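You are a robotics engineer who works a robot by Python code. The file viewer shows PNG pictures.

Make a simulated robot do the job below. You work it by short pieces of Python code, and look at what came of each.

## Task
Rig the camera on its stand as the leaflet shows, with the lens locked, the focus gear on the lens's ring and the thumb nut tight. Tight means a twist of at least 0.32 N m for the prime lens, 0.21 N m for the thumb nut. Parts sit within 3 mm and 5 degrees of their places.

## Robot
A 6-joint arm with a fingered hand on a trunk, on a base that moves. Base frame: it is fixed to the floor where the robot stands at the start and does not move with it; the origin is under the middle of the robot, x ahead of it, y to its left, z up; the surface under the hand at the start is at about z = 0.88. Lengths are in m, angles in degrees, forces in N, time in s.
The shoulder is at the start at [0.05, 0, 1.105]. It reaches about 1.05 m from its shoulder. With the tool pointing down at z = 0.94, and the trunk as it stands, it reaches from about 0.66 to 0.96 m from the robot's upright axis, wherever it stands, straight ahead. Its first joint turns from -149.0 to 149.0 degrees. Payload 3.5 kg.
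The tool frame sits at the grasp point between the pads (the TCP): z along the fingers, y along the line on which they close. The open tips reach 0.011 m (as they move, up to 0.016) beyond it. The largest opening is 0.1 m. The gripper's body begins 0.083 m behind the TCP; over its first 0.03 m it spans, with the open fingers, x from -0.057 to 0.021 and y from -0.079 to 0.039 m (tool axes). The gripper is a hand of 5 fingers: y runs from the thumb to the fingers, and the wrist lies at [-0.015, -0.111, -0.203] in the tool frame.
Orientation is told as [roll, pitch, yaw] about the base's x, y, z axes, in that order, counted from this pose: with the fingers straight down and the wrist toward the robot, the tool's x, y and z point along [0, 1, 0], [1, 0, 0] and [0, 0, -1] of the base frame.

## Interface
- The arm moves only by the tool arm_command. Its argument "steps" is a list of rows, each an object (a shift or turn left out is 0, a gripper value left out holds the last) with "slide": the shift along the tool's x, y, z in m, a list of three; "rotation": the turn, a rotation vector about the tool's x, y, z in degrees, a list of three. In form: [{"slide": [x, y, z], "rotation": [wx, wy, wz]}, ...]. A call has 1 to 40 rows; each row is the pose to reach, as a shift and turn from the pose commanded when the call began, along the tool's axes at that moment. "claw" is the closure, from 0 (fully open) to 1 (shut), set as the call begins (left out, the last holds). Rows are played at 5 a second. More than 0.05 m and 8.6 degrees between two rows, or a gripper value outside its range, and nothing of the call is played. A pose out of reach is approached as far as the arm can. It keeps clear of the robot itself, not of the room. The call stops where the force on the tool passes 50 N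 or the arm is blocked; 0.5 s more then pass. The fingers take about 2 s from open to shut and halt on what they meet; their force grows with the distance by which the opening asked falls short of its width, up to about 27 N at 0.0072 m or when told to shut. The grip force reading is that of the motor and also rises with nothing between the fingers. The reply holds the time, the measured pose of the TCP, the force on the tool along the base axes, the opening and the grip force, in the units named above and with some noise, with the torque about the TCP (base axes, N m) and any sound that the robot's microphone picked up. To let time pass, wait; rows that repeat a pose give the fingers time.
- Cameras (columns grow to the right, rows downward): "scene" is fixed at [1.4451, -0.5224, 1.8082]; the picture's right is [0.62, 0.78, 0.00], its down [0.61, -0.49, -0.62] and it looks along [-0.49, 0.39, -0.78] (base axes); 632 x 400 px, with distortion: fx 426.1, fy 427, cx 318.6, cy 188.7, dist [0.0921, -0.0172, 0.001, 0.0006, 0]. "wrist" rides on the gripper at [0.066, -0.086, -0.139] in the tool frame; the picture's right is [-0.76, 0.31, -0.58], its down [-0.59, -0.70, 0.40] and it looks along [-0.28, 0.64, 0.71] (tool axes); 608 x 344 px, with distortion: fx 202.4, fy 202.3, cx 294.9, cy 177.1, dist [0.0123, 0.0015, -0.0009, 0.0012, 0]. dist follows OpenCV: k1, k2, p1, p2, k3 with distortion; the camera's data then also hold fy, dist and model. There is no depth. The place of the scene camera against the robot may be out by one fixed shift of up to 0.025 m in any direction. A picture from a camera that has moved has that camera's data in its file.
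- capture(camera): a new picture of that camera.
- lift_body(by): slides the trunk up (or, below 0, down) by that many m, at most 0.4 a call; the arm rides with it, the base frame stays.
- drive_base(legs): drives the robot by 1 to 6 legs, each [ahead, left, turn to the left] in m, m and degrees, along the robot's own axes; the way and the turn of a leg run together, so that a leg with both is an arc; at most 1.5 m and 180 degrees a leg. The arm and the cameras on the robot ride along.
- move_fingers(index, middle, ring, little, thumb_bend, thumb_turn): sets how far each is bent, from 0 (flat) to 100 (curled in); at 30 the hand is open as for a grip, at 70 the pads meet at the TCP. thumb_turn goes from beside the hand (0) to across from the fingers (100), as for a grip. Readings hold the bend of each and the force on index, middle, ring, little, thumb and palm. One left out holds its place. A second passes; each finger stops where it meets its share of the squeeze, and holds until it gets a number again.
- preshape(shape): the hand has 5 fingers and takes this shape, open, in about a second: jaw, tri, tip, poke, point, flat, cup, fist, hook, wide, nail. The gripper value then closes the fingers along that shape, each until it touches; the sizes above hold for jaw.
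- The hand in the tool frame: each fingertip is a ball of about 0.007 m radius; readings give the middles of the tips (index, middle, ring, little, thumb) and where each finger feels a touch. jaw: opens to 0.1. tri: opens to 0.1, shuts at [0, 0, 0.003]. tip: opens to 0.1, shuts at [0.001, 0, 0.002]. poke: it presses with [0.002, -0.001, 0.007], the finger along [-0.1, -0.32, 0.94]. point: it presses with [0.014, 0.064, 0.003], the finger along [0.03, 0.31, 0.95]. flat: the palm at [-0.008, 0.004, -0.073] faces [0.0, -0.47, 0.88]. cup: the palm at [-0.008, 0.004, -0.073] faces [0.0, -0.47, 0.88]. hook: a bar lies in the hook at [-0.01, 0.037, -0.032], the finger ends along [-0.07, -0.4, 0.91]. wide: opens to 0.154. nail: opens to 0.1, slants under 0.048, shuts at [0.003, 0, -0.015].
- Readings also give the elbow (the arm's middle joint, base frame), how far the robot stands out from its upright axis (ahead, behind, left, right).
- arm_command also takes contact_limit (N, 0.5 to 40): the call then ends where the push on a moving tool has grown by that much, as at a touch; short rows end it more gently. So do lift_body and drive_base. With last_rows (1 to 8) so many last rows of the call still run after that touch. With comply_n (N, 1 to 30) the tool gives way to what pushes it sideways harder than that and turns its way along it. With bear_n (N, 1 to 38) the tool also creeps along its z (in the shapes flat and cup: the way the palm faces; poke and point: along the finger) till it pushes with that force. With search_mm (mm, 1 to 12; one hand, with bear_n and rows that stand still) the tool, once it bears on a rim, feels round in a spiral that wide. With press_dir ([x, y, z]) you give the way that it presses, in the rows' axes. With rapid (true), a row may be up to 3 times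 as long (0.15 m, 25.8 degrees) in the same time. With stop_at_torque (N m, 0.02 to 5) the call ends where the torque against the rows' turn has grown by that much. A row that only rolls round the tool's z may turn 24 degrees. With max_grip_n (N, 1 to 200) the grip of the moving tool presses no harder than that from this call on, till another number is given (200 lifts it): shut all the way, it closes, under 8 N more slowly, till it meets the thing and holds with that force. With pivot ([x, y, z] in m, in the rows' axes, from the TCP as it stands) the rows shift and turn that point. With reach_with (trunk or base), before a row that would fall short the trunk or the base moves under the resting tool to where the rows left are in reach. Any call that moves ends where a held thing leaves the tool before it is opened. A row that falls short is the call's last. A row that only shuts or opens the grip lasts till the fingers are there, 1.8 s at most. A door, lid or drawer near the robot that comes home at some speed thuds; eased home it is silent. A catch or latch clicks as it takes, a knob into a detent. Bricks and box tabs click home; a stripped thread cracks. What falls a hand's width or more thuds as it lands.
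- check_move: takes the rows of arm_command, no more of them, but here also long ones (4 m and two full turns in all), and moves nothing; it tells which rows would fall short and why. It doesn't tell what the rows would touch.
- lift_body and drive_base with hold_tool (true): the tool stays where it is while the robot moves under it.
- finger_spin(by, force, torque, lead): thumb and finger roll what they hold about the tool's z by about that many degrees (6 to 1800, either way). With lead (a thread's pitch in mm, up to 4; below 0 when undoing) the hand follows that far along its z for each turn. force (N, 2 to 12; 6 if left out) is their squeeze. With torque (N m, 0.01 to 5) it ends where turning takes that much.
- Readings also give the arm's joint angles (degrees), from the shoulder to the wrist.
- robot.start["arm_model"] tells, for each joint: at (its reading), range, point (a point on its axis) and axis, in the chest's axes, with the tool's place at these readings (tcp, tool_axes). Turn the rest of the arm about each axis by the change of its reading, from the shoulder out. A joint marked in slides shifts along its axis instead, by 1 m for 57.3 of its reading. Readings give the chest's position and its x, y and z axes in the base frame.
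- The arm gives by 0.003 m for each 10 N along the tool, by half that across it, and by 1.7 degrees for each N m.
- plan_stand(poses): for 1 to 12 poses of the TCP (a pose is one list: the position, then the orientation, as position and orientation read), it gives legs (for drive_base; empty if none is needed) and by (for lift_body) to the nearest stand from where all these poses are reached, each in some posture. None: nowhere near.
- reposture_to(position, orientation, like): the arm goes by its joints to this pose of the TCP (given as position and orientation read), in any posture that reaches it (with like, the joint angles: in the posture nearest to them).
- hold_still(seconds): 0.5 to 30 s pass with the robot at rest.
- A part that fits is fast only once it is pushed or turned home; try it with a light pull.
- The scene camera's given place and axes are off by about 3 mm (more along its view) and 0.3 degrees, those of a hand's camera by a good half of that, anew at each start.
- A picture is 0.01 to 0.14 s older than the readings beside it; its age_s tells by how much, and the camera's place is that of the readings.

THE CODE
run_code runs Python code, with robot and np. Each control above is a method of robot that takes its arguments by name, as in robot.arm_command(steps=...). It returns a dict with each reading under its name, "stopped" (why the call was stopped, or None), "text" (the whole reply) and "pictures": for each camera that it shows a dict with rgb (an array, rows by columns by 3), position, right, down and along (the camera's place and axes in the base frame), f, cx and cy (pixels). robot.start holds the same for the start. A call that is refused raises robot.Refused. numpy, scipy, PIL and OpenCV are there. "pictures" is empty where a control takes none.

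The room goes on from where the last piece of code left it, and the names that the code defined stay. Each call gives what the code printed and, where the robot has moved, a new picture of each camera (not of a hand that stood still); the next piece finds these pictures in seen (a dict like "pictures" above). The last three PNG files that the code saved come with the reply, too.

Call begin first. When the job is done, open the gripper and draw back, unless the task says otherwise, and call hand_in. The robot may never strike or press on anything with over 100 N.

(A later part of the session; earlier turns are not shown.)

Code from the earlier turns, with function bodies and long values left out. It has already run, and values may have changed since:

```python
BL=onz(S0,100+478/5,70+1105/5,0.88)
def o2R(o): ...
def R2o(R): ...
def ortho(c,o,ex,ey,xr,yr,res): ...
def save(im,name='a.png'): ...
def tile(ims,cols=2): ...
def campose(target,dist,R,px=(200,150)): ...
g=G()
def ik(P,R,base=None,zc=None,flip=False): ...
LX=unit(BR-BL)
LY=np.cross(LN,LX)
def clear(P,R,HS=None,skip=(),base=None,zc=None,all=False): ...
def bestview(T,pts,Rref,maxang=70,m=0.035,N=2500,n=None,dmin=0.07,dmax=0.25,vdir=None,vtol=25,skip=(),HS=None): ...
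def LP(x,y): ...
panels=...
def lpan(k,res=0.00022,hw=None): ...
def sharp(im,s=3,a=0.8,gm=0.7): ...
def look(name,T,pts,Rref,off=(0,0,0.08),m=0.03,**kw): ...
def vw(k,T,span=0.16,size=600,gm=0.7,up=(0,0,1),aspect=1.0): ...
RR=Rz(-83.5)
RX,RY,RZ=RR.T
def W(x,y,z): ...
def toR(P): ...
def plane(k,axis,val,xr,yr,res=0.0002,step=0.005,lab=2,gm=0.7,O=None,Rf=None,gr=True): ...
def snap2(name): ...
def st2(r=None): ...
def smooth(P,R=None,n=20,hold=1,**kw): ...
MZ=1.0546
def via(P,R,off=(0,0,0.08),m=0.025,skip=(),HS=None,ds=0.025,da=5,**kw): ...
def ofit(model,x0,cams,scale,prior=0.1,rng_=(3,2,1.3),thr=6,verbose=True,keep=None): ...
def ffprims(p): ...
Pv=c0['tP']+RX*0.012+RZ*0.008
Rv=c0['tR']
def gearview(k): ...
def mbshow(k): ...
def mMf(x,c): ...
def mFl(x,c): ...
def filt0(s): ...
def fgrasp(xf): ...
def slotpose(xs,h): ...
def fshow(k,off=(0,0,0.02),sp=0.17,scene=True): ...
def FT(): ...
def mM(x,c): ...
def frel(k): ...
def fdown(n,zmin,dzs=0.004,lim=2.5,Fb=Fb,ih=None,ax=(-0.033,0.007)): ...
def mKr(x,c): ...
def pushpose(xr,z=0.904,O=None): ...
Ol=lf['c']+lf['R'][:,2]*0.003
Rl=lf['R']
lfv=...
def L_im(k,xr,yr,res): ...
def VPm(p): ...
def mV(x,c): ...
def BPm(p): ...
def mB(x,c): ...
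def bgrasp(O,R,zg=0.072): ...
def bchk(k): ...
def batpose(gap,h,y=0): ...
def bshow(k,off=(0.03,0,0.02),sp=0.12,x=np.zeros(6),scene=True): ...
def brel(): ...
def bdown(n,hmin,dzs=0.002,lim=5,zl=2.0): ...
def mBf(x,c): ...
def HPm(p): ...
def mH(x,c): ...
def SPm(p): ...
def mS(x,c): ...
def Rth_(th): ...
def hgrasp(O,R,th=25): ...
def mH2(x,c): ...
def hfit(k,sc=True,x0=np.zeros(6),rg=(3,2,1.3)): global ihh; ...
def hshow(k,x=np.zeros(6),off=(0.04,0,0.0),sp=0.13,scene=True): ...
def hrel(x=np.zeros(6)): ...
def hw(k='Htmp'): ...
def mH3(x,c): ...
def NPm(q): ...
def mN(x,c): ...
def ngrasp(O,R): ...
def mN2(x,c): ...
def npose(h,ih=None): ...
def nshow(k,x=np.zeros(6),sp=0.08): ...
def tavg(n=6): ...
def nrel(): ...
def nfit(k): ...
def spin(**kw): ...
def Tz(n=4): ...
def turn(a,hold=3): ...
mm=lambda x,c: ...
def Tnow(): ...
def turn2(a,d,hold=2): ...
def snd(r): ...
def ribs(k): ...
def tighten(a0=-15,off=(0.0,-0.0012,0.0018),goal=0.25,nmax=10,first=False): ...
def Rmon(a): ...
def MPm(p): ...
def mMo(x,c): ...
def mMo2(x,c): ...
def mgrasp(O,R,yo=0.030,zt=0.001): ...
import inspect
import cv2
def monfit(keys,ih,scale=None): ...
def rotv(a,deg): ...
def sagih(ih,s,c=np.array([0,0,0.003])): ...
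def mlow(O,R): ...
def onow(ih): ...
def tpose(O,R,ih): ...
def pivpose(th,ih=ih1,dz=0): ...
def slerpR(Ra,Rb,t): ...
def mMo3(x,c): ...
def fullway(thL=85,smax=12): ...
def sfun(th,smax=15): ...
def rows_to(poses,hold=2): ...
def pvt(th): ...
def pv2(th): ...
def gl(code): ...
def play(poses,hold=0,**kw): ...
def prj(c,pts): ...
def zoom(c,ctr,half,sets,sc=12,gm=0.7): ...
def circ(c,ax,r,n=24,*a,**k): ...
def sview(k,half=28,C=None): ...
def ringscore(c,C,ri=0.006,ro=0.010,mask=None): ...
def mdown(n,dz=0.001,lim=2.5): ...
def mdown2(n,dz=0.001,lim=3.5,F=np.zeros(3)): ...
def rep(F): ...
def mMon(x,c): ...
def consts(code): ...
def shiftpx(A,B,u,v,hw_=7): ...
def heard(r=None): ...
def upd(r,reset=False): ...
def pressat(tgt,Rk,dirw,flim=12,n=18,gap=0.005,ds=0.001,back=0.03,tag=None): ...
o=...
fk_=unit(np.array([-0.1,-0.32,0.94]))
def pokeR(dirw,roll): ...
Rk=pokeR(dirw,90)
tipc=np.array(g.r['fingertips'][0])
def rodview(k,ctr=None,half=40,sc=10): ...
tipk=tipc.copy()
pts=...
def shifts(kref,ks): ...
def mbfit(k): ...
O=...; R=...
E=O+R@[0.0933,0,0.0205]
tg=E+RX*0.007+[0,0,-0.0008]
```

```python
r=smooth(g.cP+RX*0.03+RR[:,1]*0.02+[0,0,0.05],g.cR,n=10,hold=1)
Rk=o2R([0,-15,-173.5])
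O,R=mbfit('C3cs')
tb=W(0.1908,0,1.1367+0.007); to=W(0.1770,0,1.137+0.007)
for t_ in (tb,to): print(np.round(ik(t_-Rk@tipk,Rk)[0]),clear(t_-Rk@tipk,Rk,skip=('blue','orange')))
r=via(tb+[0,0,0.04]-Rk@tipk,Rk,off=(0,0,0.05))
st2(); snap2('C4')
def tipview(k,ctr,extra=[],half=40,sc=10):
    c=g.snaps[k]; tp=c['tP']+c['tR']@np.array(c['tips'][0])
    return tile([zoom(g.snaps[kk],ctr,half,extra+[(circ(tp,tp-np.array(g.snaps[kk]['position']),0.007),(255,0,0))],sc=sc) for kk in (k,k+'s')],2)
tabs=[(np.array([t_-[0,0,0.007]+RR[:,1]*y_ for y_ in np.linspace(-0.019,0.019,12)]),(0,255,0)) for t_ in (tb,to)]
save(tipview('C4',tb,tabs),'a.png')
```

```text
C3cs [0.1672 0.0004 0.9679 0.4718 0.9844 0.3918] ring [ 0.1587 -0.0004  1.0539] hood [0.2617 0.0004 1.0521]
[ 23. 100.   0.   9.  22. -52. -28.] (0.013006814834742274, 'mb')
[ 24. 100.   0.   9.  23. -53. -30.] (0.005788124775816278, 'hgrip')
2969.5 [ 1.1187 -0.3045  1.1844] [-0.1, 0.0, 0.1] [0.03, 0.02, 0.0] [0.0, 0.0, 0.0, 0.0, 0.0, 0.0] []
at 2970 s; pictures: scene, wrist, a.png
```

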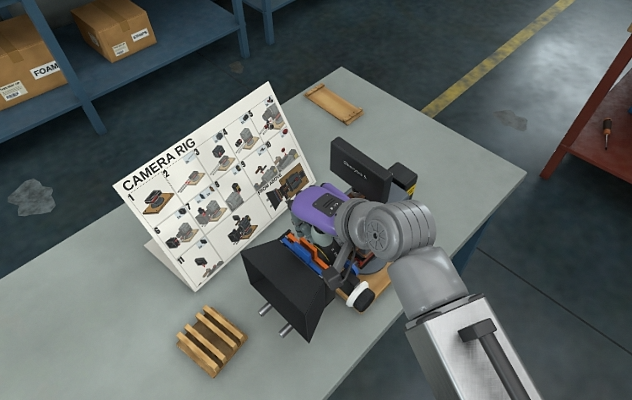

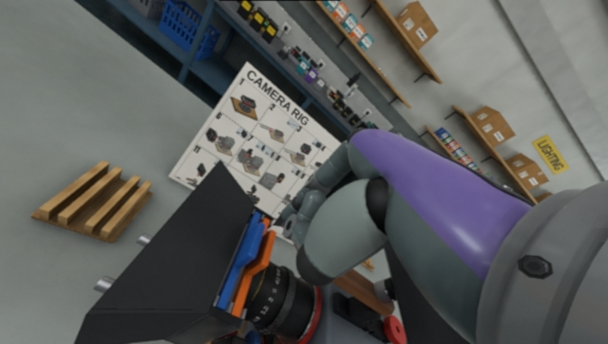

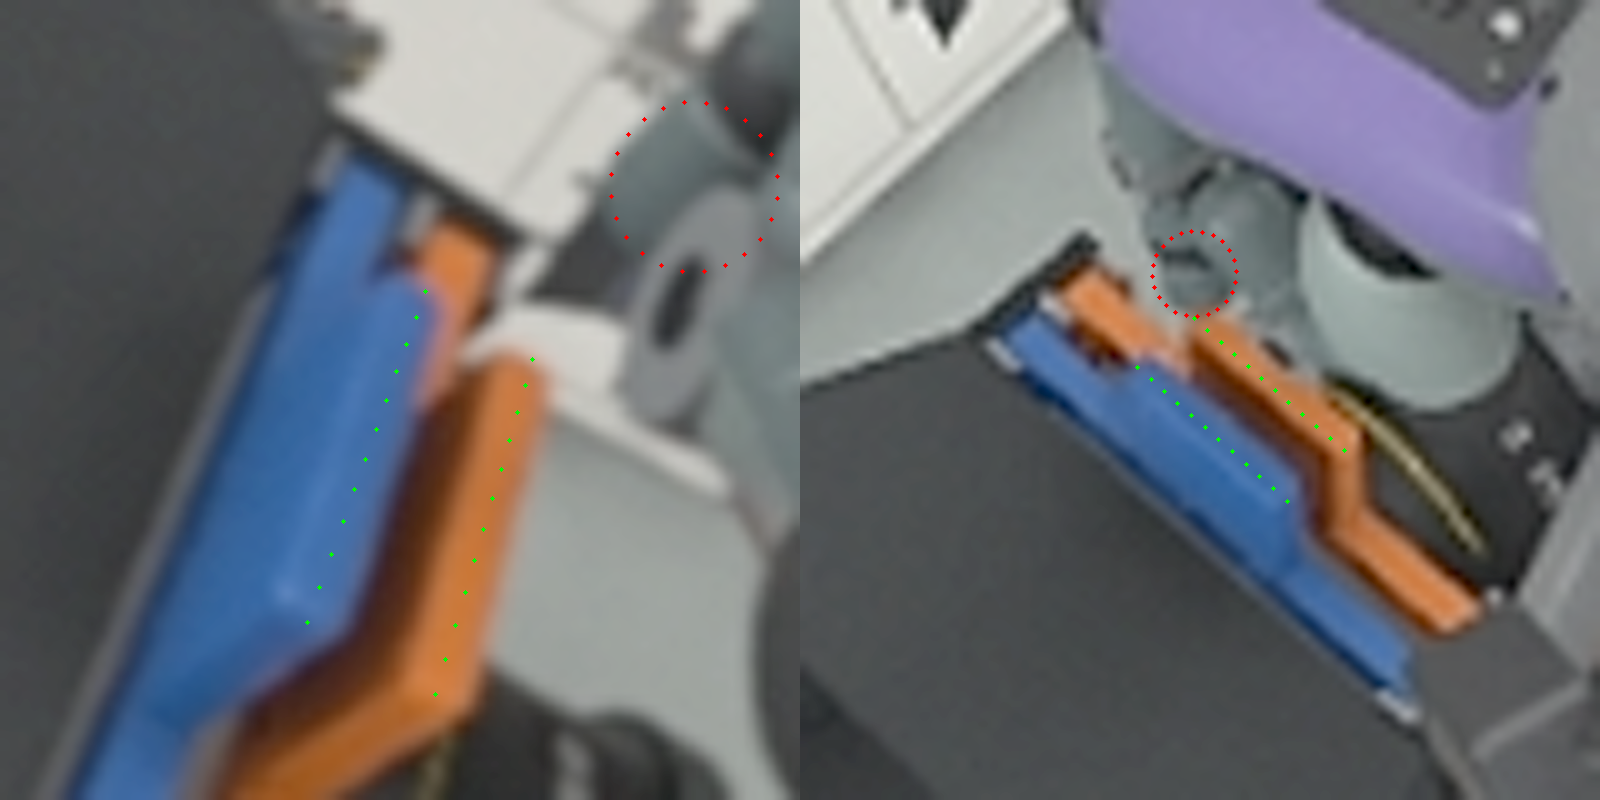

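```python
Rk2=rotv(RR[:,1],8)@Rk
print(RR.T@Rk2@fk_,[clear(t_-Rk2@tipk,Rk2,skip=('blue','orange')) for t_ in (tb,to)])
smooth(tb+[0,0,0.025]-Rk2@tipk,Rk2,n=8,hold=1)
pressat(tb-RX*0.0003,Rk2,[0,0,-1],flim=8,n=16,gap=0.003,back=0.02,tag='C5')
```

```text
[-0.2374  0.0659 -0.9692] [(0.012994777589394678, 'mb'), (0.010836666917481261, 'hgrip')]
[ 0.1889 -0.0033  1.1466] [-0.1  0.2  0.2] [0.0, 0.0, 0.1, 0.0, 0.1, 0.0]
[ 0.1913 -0.0029  1.145 ] [0.  0.  1.7] [1.7, 0.1, 0.1, 0.1, 0.0, 0.0]
[ 0.1911 -0.0028  1.1449] [ 0.2 -0.2  4.4] [4.2, 0.0, 0.1, 0.0, 0.0, 0.0]
[ 0.191  -0.0026  1.1449] [ 0.5 -0.2  6.6] [6.8, 0.0, 0.1, 0.0, 0.0, 0.0]
[ 0.1917 -0.0029  1.1449] [0.3 0.1 8. ] [8.7, 0.0, 0.0, 0.0, 0.1, 0.1]
at 2984 s; pictures: scene, wrist
```

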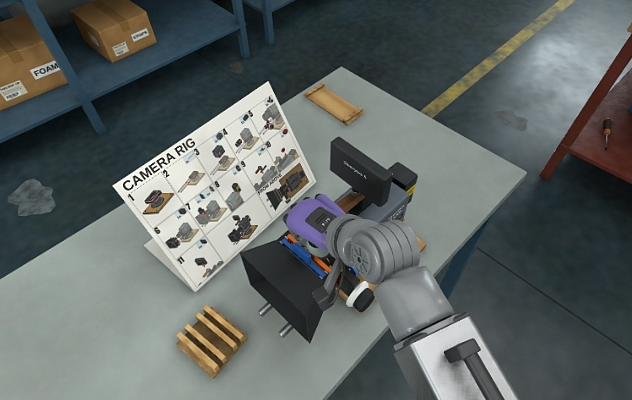

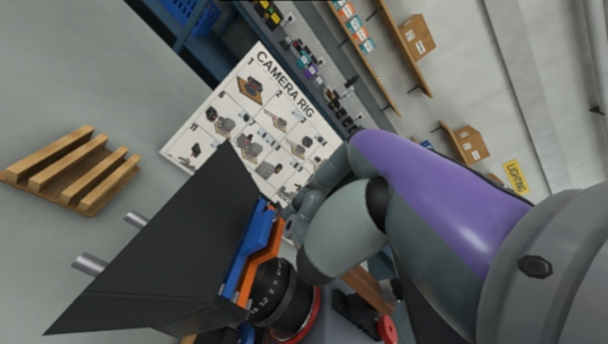

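```python
smooth(to+[0,0,0.018]-Rk2@tipk,Rk2,n=6,hold=1)
pressat(to+RR[:,1]*0.002+[0,0,0.001],Rk2,[0,0,-1],flim=8,n=16,gap=0.003,back=0.03,tag='C6')
r=smooth(g.cP+RX*0.06+RR[:,1]*0.14+[0,0,0.06],g.cR,n=14,hold=2)
snap2('C7')
mbfit('C7s'); shifts('u1s',['C3cs','C7s'])
print(g.sounds)
```

```text
[ 0.1768 -0.0013  1.1474] [ 0.3 -0.4 -0.1] [0.0, 0.0, 0.1, 0.0, 0.1, 0.1]
[0.1777 0.0005 1.1464] [-0.2 -0.3  0.2] [0.0, 0.0, 0.0, 0.0, 0.1, 0.0]
[ 0.1771 -0.0002  1.1451] [-0.7  0.3  1.3] [1.4, 0.0, 0.0, 0.0, 0.0, 0.0]
[0.1776 0.0006 1.1457] [ 0.2 -0.3  2.4] [2.4, 0.0, 0.0, 0.0, 0.1, 0.0]
[0.1776 0.0007 1.1456] [ 0.4 -0.5  6.2] [6.7, 0.0, 0.0, 0.0, 0.0, 0.1]
[0.1775 0.0006 1.1455] [ 0.4 -0.8  8.3] [8.5, 0.0, 0.1, 0.1, 0.0, 0.0]
C7s [ 0.1672  0.001   0.9701 -0.148   1.9481  0.4935] ring [0.1602 0.0012 1.0563] hood [0.2631 0.0021 1.0528]
C3cs   hoodL -0.14,+0.31 | hoodR +0.22,+0.11 | rodL     --      | rodR     --      | knob -0.05,+0.02 | gear -0.10,+0.09 | blue     --      | plate +0.01,-0.05
C7s    hoodL -0.69,+1.05 | hoodR +1.00,+0.19 | rodL     --      | rodR -0.17,+0.04 | knob     --      | gear     --      | blue     --      | plate +0.01,+0.03
[(2827.3, ['heard: snap'])]
at 3003 s; pictures: scene, wrist
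```

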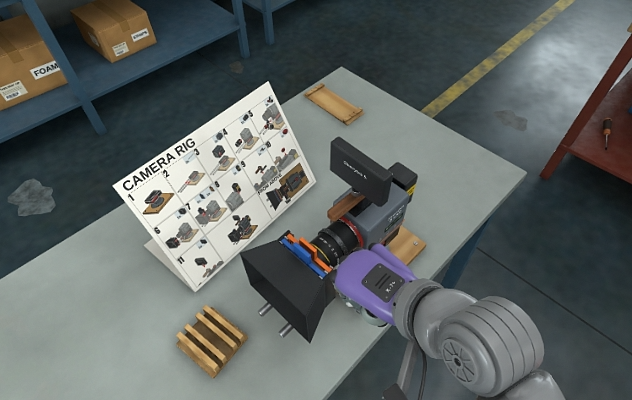

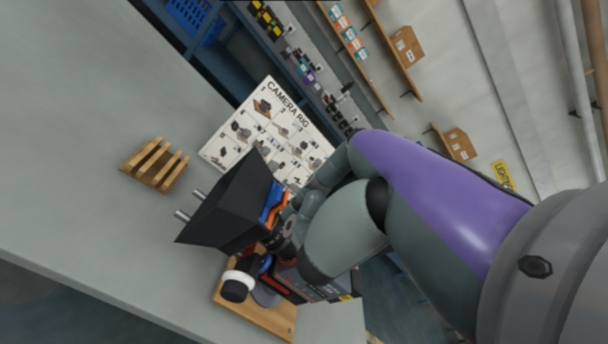

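```python
th_=W(0.100,-0.001,1.1675+0.007)
res=[]
for el in [55,65,75]:
  for az in [0,20,40]:
    dirw=RR@np.array([-np.cos(np.radians(el))*np.cos(np.radians(az)),-np.cos(np.radians(el))*np.sin(np.radians(az)),-np.sin(np.radians(el))])
    for roll in range(0,360,15):
        Rq=pokeR(dirw,roll); Pk=th_-Rq@tipk; q,o_=ik(Pk,Rq)
        if o_ and -80<q[5]<-25 and 1<q[3]<18 and abs(q[4])<60 and abs(q[6])<100:
            res.append((round(clear(Pk,Rq,skip=('hgrip',))[0],3),el,az,roll,np.round(q).tolist(),Rq))
res.sort(key=lambda a:-a[0])
for a in res[:8]: print(a[:5])
```

```text
(0.008, 55, 0, 180, [17.0, 96.0, 0.0, 7.0, -56.0, -32.0, 34.0])
(0.006, 55, 0, 105, [29.0, 104.0, 0.0, 15.0, 25.0, -76.0, -78.0])
(0.006, 55, 0, 165, [20.0, 98.0, 0.0, 7.0, -25.0, -30.0, -3.0])
(0.003, 55, 0, 150, [24.0, 100.0, 0.0, 8.0, 2.0, -37.0, -35.0])
(0.003, 65, 0, 240, [15.0, 96.0, 0.0, 8.0, -59.0, -42.0, 50.0])
(0.002, 55, 0, 120, [28.0, 103.0, 0.0, 12.0, 23.0, -62.0, -68.0])
(0.002, 55, 20, 165, [31.0, 102.0, 0.0, 12.0, 37.0, -66.0, -85.0])
(0.001, 55, 0, 135, [26.0, 102.0, 0.0, 10.0, 16.0, -49.0, -55.0])
at 3003 s; pictures: none, as the robot has not moved
```

```python
th_=W(0.106,-0.001,1.1675+0.007)
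res=[]
for el in [30,40,50]:
  for az in [0,20,40]:
    dirw=RR@np.array([-np.cos(np.radians(el))*np.cos(np.radians(az)),-np.cos(np.radians(el))*np.sin(np.radians(az)),-np.sin(np.radians(el))])
    for roll in range(0,360,15):
        Rq=pokeR(dirw,roll); Pk=th_-Rq@tipk; q,o_=ik(Pk,Rq)
        if o_ and -80<q[5]<-25 and 1<q[3]<18 and abs(q[4])<60 and abs(q[6])<100:
            c_=clear(Pk,Rq,skip=('hgrip',))
            res.append((round(c_[0],3),c_[1],el,az,roll,np.round(q).tolist(),Rq))
res.sort(key=lambda a:-a[0])
for a in res[:8]: print(a[:6])
```

```text
(0.031, 'monf', 30, 0, 60, [21.0, 105.0, 0.0, 15.0, 2.0, -80.0, -88.0])
(0.031, 'monf', 30, 0, 75, [22.0, 104.0, 0.0, 12.0, 2.0, -66.0, -80.0])
(0.029, 'monf', 30, 0, 90, [21.0, 103.0, 0.0, 10.0, -0.0, -52.0, -70.0])
(0.029, 'monf', 30, 0, 120, [19.0, 97.0, 0.0, 7.0, -28.0, -26.0, -29.0])
(0.028, 'monf', 30, 0, 105, [20.0, 100.0, 0.0, 8.0, -8.0, -38.0, -55.0])
(0.028, 'monf', 30, 20, 135, [26.0, 100.0, 0.0, 8.0, 27.0, -44.0, -95.0])
(0.025, 'monf', 30, 20, 150, [26.0, 97.0, 0.0, 7.0, 32.0, -28.0, -91.0])
(0.025, 'monf', 40, 0, 75, [24.0, 105.0, 0.0, 14.0, 12.0, -76.0, -83.0])
at 3003 s; pictures: none, as the robot has not moved
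```

```python
Rq=[a for a in res if a[2]==30 and a[3]==0 and a[4]==90][0][6]
Ps=th_+[0,0,0.035]+RX*0.02-Rq@tipk
r=via(Ps,Rq,off=tuple(RR@np.array([0.05,0.03,0.02])))
pressat(th_,Rq,[0,0,-1],flim=8,n=16,gap=0.004,back=0.025,tag='C8')
r=smooth(g.cP+RX*0.08+RR[:,1]*0.10+[0,0,0.02],g.cR,n=14,hold=2)
print(g.sounds)
```

```text
[ 0.106  -0.0029  1.1773] [-0.1  0.5 -0.2] [0.1, 0.0, 0.0, 0.0, 0.0, 0.0]
[ 0.1062 -0.0024  1.177 ] [-0.2 -0.6  1.9] [2.3, 0.1, 0.1, 0.1, 0.1, 0.0]
[ 0.1048 -0.0024  1.176 ] [-0.9 -0.9  5.5] [5.4, 0.1, 0.0, 0.0, 0.0, 0.0]
[ 0.1058 -0.0028  1.176 ] [-1.  -0.3  4.6] [5.2, 0.0, 0.0, 0.1, 0.0, 0.0]
[ 0.1058 -0.0028  1.1759] [-0.7 -0.9  9.4] [9.7, 0.0, 0.1, 0.0, 0.0, 0.1]
[(2827.3, ['heard: snap'])]
at 3021 s; pictures: scene, wrist
```

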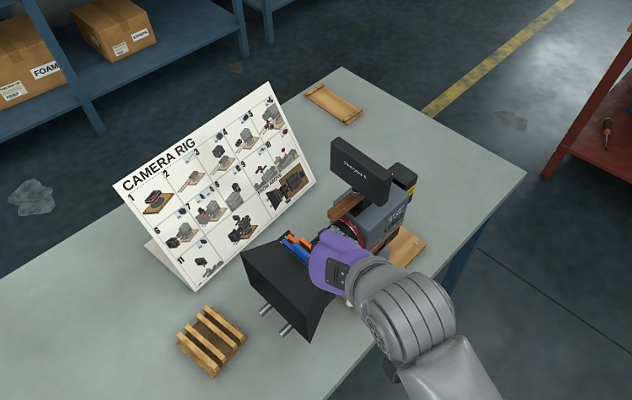

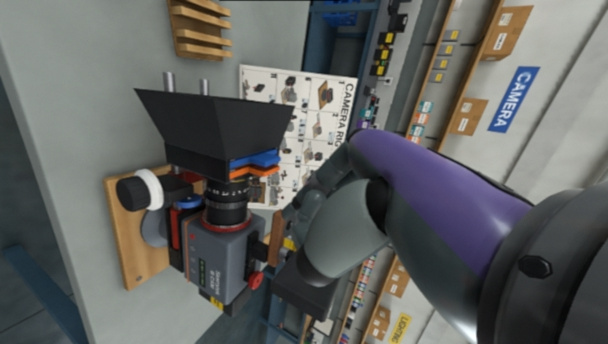

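```python
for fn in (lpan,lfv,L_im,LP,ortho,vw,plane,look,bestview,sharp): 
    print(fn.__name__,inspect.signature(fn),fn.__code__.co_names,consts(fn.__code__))
print(Pv,R2o(Rv),toR(Pv))
print([ (k,np.round(g.snaps[k]['base'],2)) for k in ['g3','g7','g9','h20','h25','m16','k4'] ])
```

```text
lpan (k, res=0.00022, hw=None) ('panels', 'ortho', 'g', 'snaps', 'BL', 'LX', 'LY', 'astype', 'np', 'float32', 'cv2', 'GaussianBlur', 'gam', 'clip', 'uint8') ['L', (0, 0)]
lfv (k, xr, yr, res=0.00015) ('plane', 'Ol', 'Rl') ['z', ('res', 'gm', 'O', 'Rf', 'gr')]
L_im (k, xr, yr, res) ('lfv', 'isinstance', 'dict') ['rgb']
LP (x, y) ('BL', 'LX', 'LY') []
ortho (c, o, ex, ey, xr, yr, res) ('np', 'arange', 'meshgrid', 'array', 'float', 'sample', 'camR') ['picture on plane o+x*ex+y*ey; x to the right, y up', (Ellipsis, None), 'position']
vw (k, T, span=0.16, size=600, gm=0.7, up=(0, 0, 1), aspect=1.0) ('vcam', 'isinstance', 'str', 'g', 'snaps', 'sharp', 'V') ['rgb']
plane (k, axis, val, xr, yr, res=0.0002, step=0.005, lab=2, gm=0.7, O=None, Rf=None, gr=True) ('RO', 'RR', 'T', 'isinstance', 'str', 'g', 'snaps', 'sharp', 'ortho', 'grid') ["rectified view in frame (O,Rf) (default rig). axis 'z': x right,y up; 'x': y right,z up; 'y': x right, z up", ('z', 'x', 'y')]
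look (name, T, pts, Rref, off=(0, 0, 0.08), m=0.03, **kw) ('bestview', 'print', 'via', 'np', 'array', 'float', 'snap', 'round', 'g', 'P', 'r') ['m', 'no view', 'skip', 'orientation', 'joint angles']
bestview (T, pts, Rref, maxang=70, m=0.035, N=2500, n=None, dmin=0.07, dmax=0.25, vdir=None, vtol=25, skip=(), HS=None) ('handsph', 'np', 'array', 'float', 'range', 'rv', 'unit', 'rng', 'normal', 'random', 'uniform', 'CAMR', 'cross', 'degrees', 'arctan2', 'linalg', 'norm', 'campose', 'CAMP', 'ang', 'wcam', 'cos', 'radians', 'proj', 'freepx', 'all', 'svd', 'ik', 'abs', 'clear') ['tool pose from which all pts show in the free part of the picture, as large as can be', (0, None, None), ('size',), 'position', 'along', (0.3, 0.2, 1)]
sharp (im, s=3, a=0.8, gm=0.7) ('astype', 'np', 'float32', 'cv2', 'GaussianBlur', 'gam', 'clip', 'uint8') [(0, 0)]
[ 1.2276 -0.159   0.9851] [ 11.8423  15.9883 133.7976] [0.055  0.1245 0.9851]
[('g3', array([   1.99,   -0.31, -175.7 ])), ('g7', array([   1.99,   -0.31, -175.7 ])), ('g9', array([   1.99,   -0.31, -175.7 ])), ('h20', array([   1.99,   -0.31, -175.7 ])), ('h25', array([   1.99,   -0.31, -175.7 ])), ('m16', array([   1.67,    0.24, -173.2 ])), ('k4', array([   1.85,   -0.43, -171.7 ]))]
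at 3021 s; pictures: none, as the robot has not moved
```

```python
print(panels)
cands=[k for k in g.snaps if k in ('v0','v1','v2','v3','Lc0','Lc1','Lc2','Lc3','Lall','L10','Ltop','L11','c11_0','c11_1')]
print(Ol,Rl)
ims=[]
for k in ['v0','v1','v2','v3']:
    ims.append(cv2.resize(g.snaps[k]['rgb'],None,fx=1.4,fy=1.4,interpolation=cv2.INTER_CUBIC))
save(tile(ims,2),'a.png')
```

```text
{'12': (0.095, 0.23, 0.08), '34': (0.245, 0.23, 0.08), '5': (0.37, 0.23, 0.045), '67': (0.095, 0.14, 0.08), '89': (0.245, 0.14, 0.08), '10': (0.37, 0.135, 0.045), '11': (0.05, 0.05, 0.045), 'all': (0.16, 0.045, 0.05), 'top': (0.33, 0.045, 0.08)}
[ 0.8179 -0.2784  1.0154] [[-0.1949 -0.4908  0.8492]
 [ 0.9808 -0.0957  0.1699]
 [-0.0022  0.866   0.5001]]
at 3021 s; pictures: a.png
```

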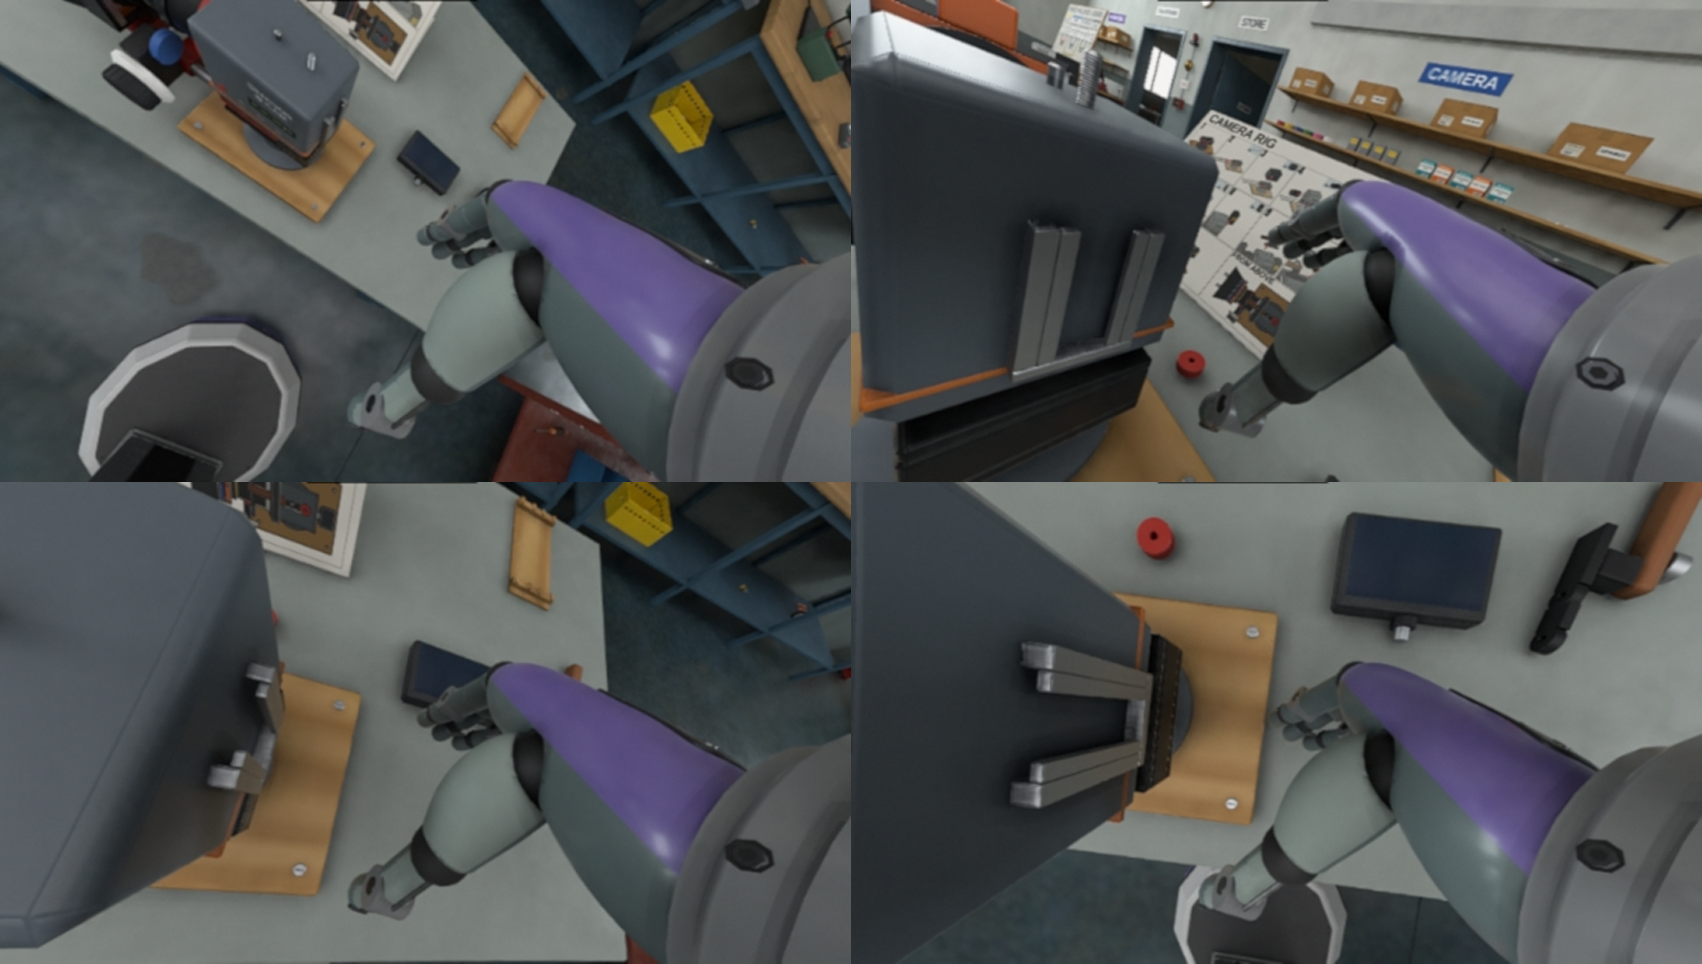

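```python
pc=LP(0.33,0.045)
L=[]
for k,c in g.snaps.items():
    if c['rgb'].shape[0]!=344: continue
    v=pc-np.array(c['position']); dd=np.linalg.norm(v)
    if v@np.array(c['along'])/dd<0.45: continue
    uv=prj(c,np.array([pc,pc+LX*0.001,pc+LY*0.001]))
    if 20<uv[0,0]<330 and 15<uv[0,1]<330: L.append((round(float(np.linalg.norm(uv[1]-uv[0])),2),k,np.round(uv[0]).tolist()))
L.sort(reverse=True); print(L[:12])
ims=[]
for _,k,_2 in L[:6]:
    im=ortho(g.snaps[k],BL,LX,LY,(0.245,0.415),(0.0,0.09),0.0002)
    im=(255*(np.clip(im,0,255)/255.)**0.6).astype(np.uint8).copy(); cv2.putText(im,k,(5,20),0,0.7,(255,0,0),2); ims.append(im)
save(tile(ims,2),'a.png')
```

```text
[(1.5, 'N2', [266.0, 20.0]), (1.18, 'Ltop', [100.0, 179.0]), (1.12, 'bt6', [116.0, 20.0]), (1.07, 'bt8', [118.0, 31.0]), (1.07, 'bt7', [118.0, 31.0]), (0.92, 'H14', [66.0, 212.0]), (0.91, 'H15', [71.0, 220.0]), (0.89, 'Htmp', [82.0, 224.0]), (0.89, 'H16', [82.0, 224.0]), (0.88, 'H13', [64.0, 201.0]), (0.82, 'bt5', [133.0, 85.0]), (0.81, 'Lc3', [162.0, 309.0])]
at 3021 s; pictures: a.png
```

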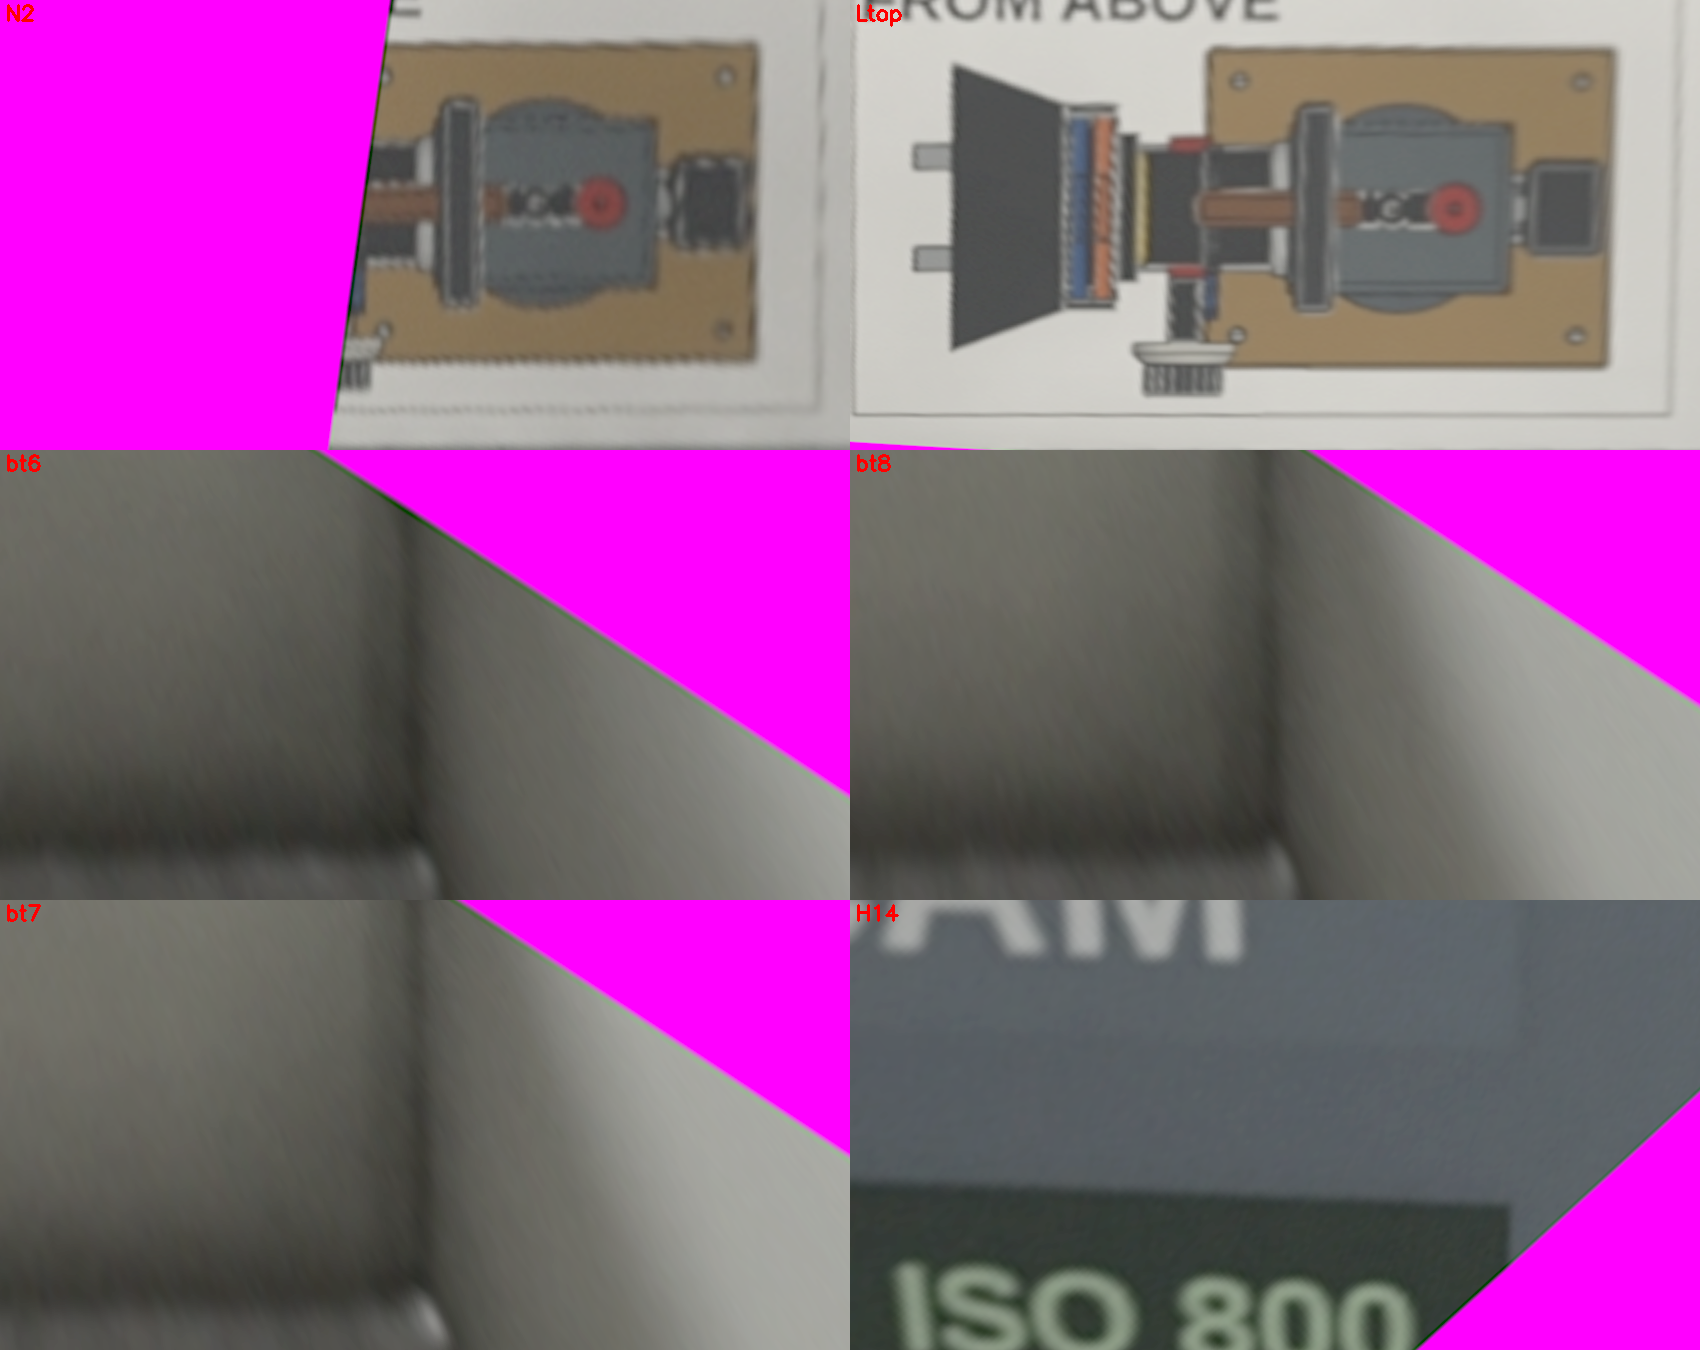

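```python
Pq=Pv+RX*0.004
print(np.round(ik(Pq,Rv)[0]),ik(Pq,Rv)[1],clear(Pq,Rv))
print(np.round(ik(Pq,Rv,base=(1.99,-0.31,-175.7))[0]))
cp_=campose(Pq,Rv); print([np.round(toR(a),3) if np.shape(a)==(3,) else np.round(a,2) for a in cp_] if isinstance(cp_,tuple) else cp_)
for k in ['h25','h24','h23']:
    print(k,np.round(toR(g.snaps[k]['tP']),3),np.round(R2o(g.snaps[k]['tR'])),g.snaps[k]['zc'])
o=gearview('h25'); print(type(o))
if o is not None: save(o,'a.png')
```

```text
[ 33.  90.   0.   9.   2. -67.  25.] True (0.0243350564387049, 'ffknob')
[ 18.  90.   0.  10.  -4. -67.  39.]
Traceback (most recent call last):
  File "code437", line 4, in <module>
    cp_=campose(Pq,Rv); print([np.round(toR(a),3) if np.shape(a)==(3,) else np.round(a,2) for a in cp_] if isinstance(cp_,tuple) else cp_)
TypeError: campose() missing 1 required positional argument: 'R'
at 3021 s; pictures: none, as the robot has not moved
```

```python
r=via(Pq,Rv,off=tuple(RR@np.array([0,0.07,0.05])),m=0.018)
st2(); snap2('C9')
print([ (k,np.round(toR(g.snaps[k]['tP']),3).tolist()) for k in g.snaps if g.snaps[k]['rgb'].shape[0]==344 and 'tP' in g.snaps[k] and np.linalg.norm(g.snaps[k]['tP']-Pq)<0.012])
o=gearview('C9')
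if o is not None: save(o,'a.png')
```

```text
3028.1 [ 1.2264 -0.1629  0.9858] [-0.2, 0.3, -0.3] [-0.05, 0.0, 0.01] [0.0, 0.0, 0.1, 0.0, 0.0, 0.0] []
[('h15', [0.052, 0.125, 0.982]), ('h24', [0.056, 0.127, 0.982]), ('C9', [0.058, 0.123, 0.986])]
at 3029 s; pictures: scene, wrist, a.png
```

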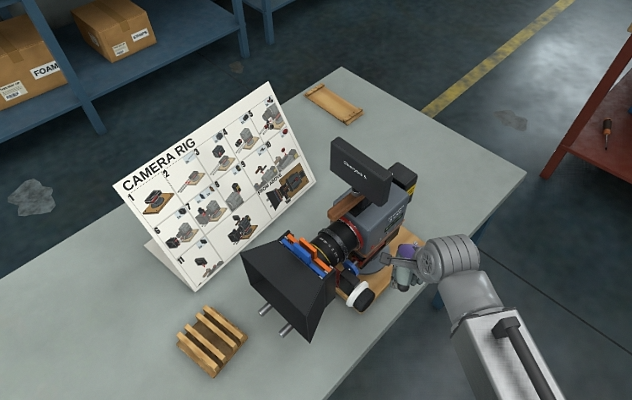

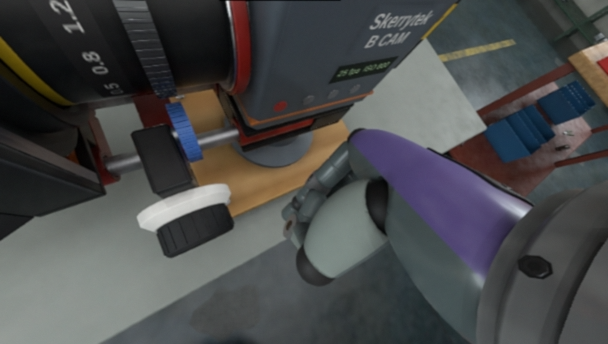

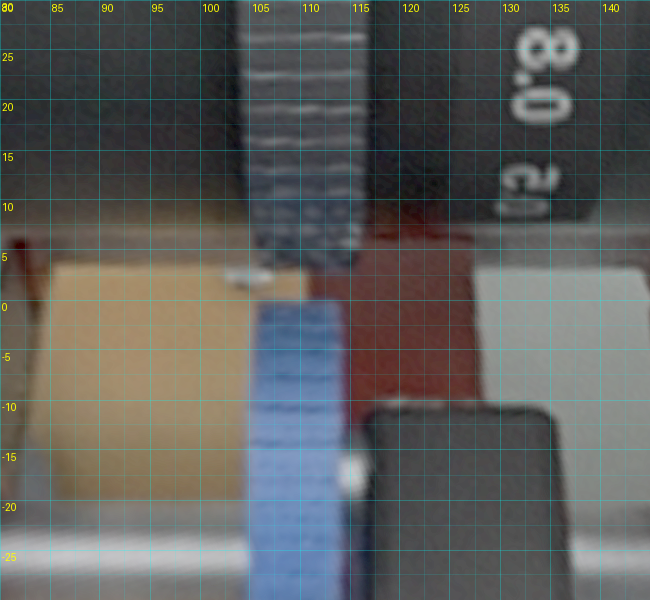

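```python
a_=gearview('h24'); b_=gearview('C9')
save(tile([a_,b_],2),'a.png')
ims=[]
for k in ['L5','Lc3']:
    im=ortho(g.snaps[k],BL,LX,LY,(0.32,0.42),(0.185,0.275),0.00013)
    ims.append((255*(np.clip(im,0,255)/255.)**0.6).astype(np.uint8))
im=ortho(g.snaps['Lall'],BL,LX,LY,(0.11,0.21),(0.0,0.09),0.00013); ims.append((255*(np.clip(im,0,255)/255.)**0.6).astype(np.uint8))
im=ortho(g.snaps['Ltop'],BL,LX,LY,(0.265,0.365),(0.0,0.09),0.00013); ims.append((255*(np.clip(im,0,255)/255.)**0.6).astype(np.uint8))
save(tile(ims,2),'b.png')
for n_ in ['FFP','FP','ffP']:
    if n_ in globals(): print(n_,globals()[n_])
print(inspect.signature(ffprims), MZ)
```

```text
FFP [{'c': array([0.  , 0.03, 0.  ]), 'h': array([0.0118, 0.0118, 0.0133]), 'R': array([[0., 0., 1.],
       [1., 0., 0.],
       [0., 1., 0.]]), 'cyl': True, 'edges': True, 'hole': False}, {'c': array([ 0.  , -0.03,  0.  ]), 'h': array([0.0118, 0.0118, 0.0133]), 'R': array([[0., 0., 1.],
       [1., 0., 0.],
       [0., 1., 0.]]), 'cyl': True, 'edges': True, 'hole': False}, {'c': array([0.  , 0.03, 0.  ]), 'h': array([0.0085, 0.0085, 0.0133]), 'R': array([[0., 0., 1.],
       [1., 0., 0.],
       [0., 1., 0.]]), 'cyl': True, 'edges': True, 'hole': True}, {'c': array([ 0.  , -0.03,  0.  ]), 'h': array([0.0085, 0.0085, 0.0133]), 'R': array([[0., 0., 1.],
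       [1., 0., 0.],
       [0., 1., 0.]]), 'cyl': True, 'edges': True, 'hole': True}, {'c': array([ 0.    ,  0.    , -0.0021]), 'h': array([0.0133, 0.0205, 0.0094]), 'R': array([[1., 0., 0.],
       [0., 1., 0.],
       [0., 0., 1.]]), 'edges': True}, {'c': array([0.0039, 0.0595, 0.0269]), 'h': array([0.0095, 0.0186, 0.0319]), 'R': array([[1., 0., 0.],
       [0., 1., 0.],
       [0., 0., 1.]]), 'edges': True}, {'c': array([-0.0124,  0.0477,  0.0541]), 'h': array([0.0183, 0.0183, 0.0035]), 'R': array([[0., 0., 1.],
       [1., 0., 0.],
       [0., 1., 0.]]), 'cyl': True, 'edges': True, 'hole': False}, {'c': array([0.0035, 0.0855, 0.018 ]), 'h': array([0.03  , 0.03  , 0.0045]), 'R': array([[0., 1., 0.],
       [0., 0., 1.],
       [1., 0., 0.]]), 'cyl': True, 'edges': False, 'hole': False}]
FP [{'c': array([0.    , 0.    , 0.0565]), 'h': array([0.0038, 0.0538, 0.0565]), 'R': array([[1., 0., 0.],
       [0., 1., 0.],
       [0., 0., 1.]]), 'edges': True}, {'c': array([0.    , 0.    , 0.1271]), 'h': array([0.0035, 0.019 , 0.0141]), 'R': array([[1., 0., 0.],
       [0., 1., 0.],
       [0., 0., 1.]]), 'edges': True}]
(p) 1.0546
at 3029 s; pictures: a.png, b.png
```

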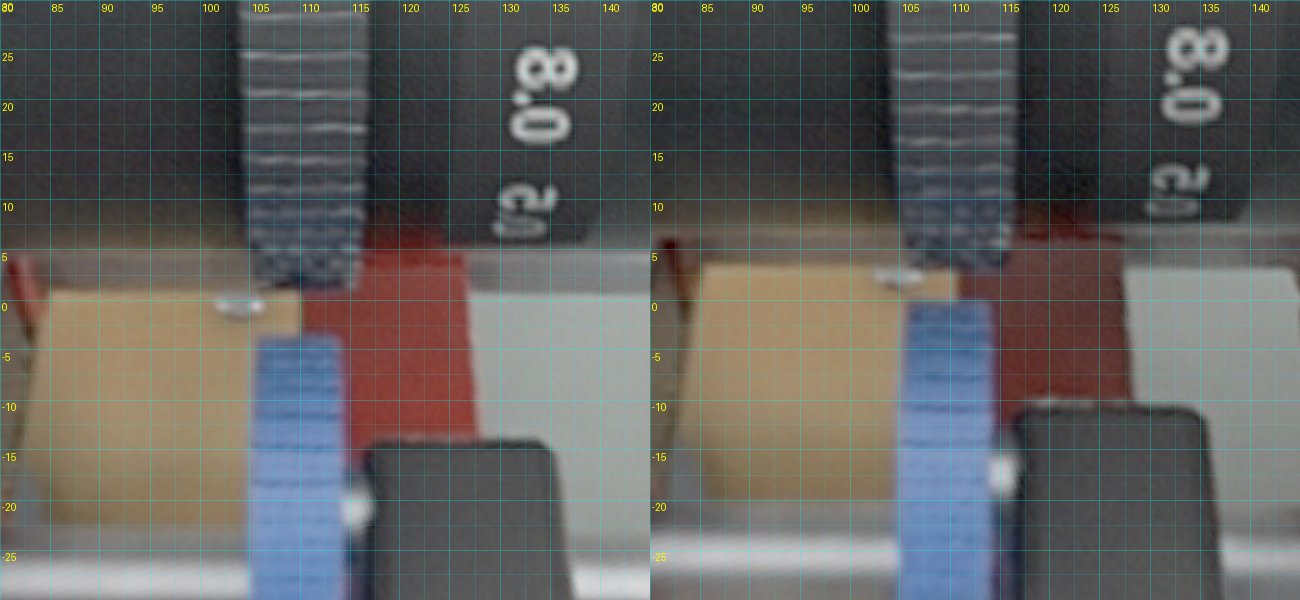

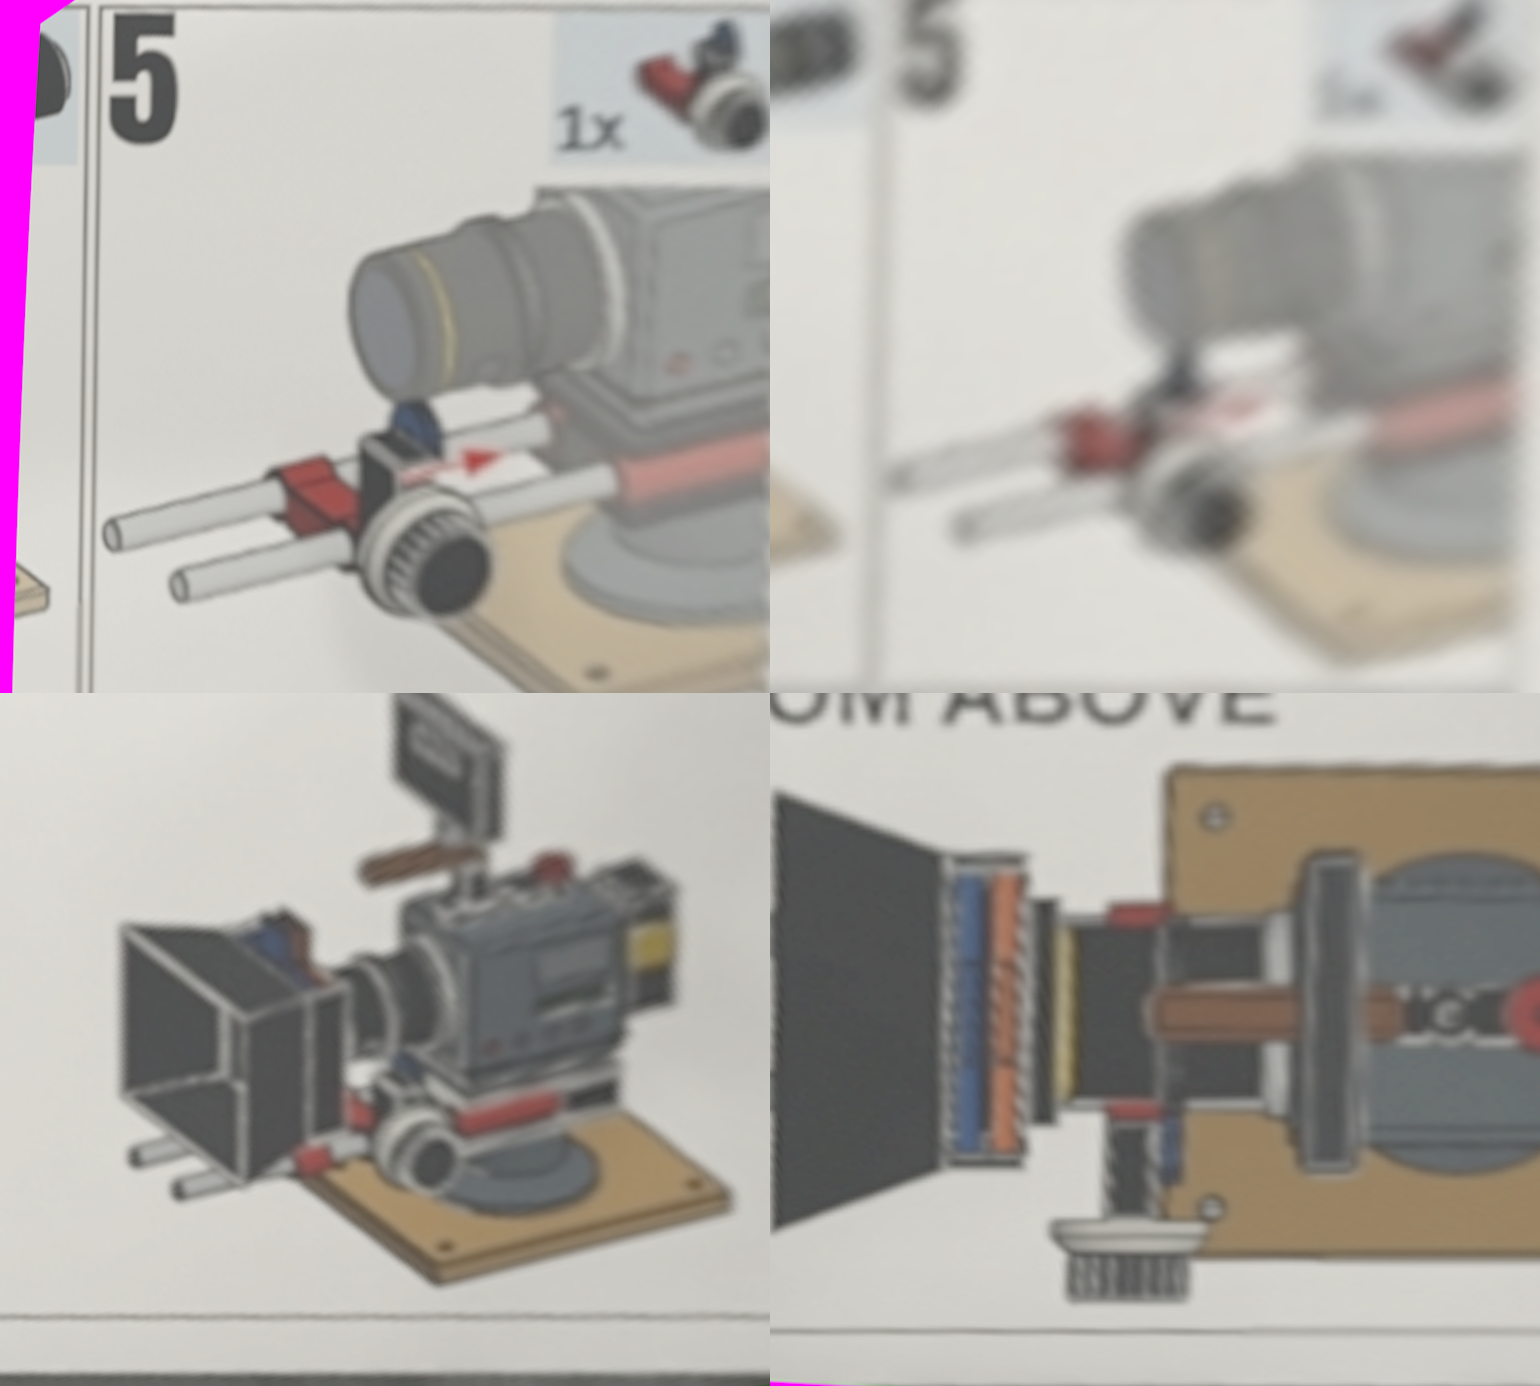

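```python
r=smooth(g.cP+RR[:,1]*0.08+[0,0,0.06],g.cR,n=10,hold=0)
dirw=RR@np.array([-np.cos(np.radians(25)),0,-np.sin(np.radians(25))]); Rk=pokeR(dirw,90)
r=via(W(0.33,0.02,0.99)-Rk@tipk,Rk,off=tuple(RR@np.array([0.03,0.06,0.05])))
snap2('C10'); O,R=mbfit('C10s')
E=O+R@[0.0933,0,0.0205]; print(toR(E))
tg=W(toR(E)[0]+0.007,0.0,0.9850)
r=smooth(tg+RX*0.015-Rk@tipk,Rk,n=10,hold=1,contact_limit=3)
pressat(tg,Rk,-RX,flim=8,n=20,gap=0.003,back=0.05,tag='C11')
mbfit('C11cs'); shifts('u1s',['C10s','C3cs','C11cs'])
```

```text
Traceback (most recent call last):
  File "code440", line 3, in <module>
    r=via(W(0.33,0.02,0.99)-Rk@tipk,Rk,off=tuple(RR@np.array([0.03,0.06,0.05])))
  File "code401", line 7, in play
    r=robot.arm_command(steps=rows,**kw)
Refused: the rows must be a list of 1 to 40 entries
at 3031 s; pictures: scene, wrist
```

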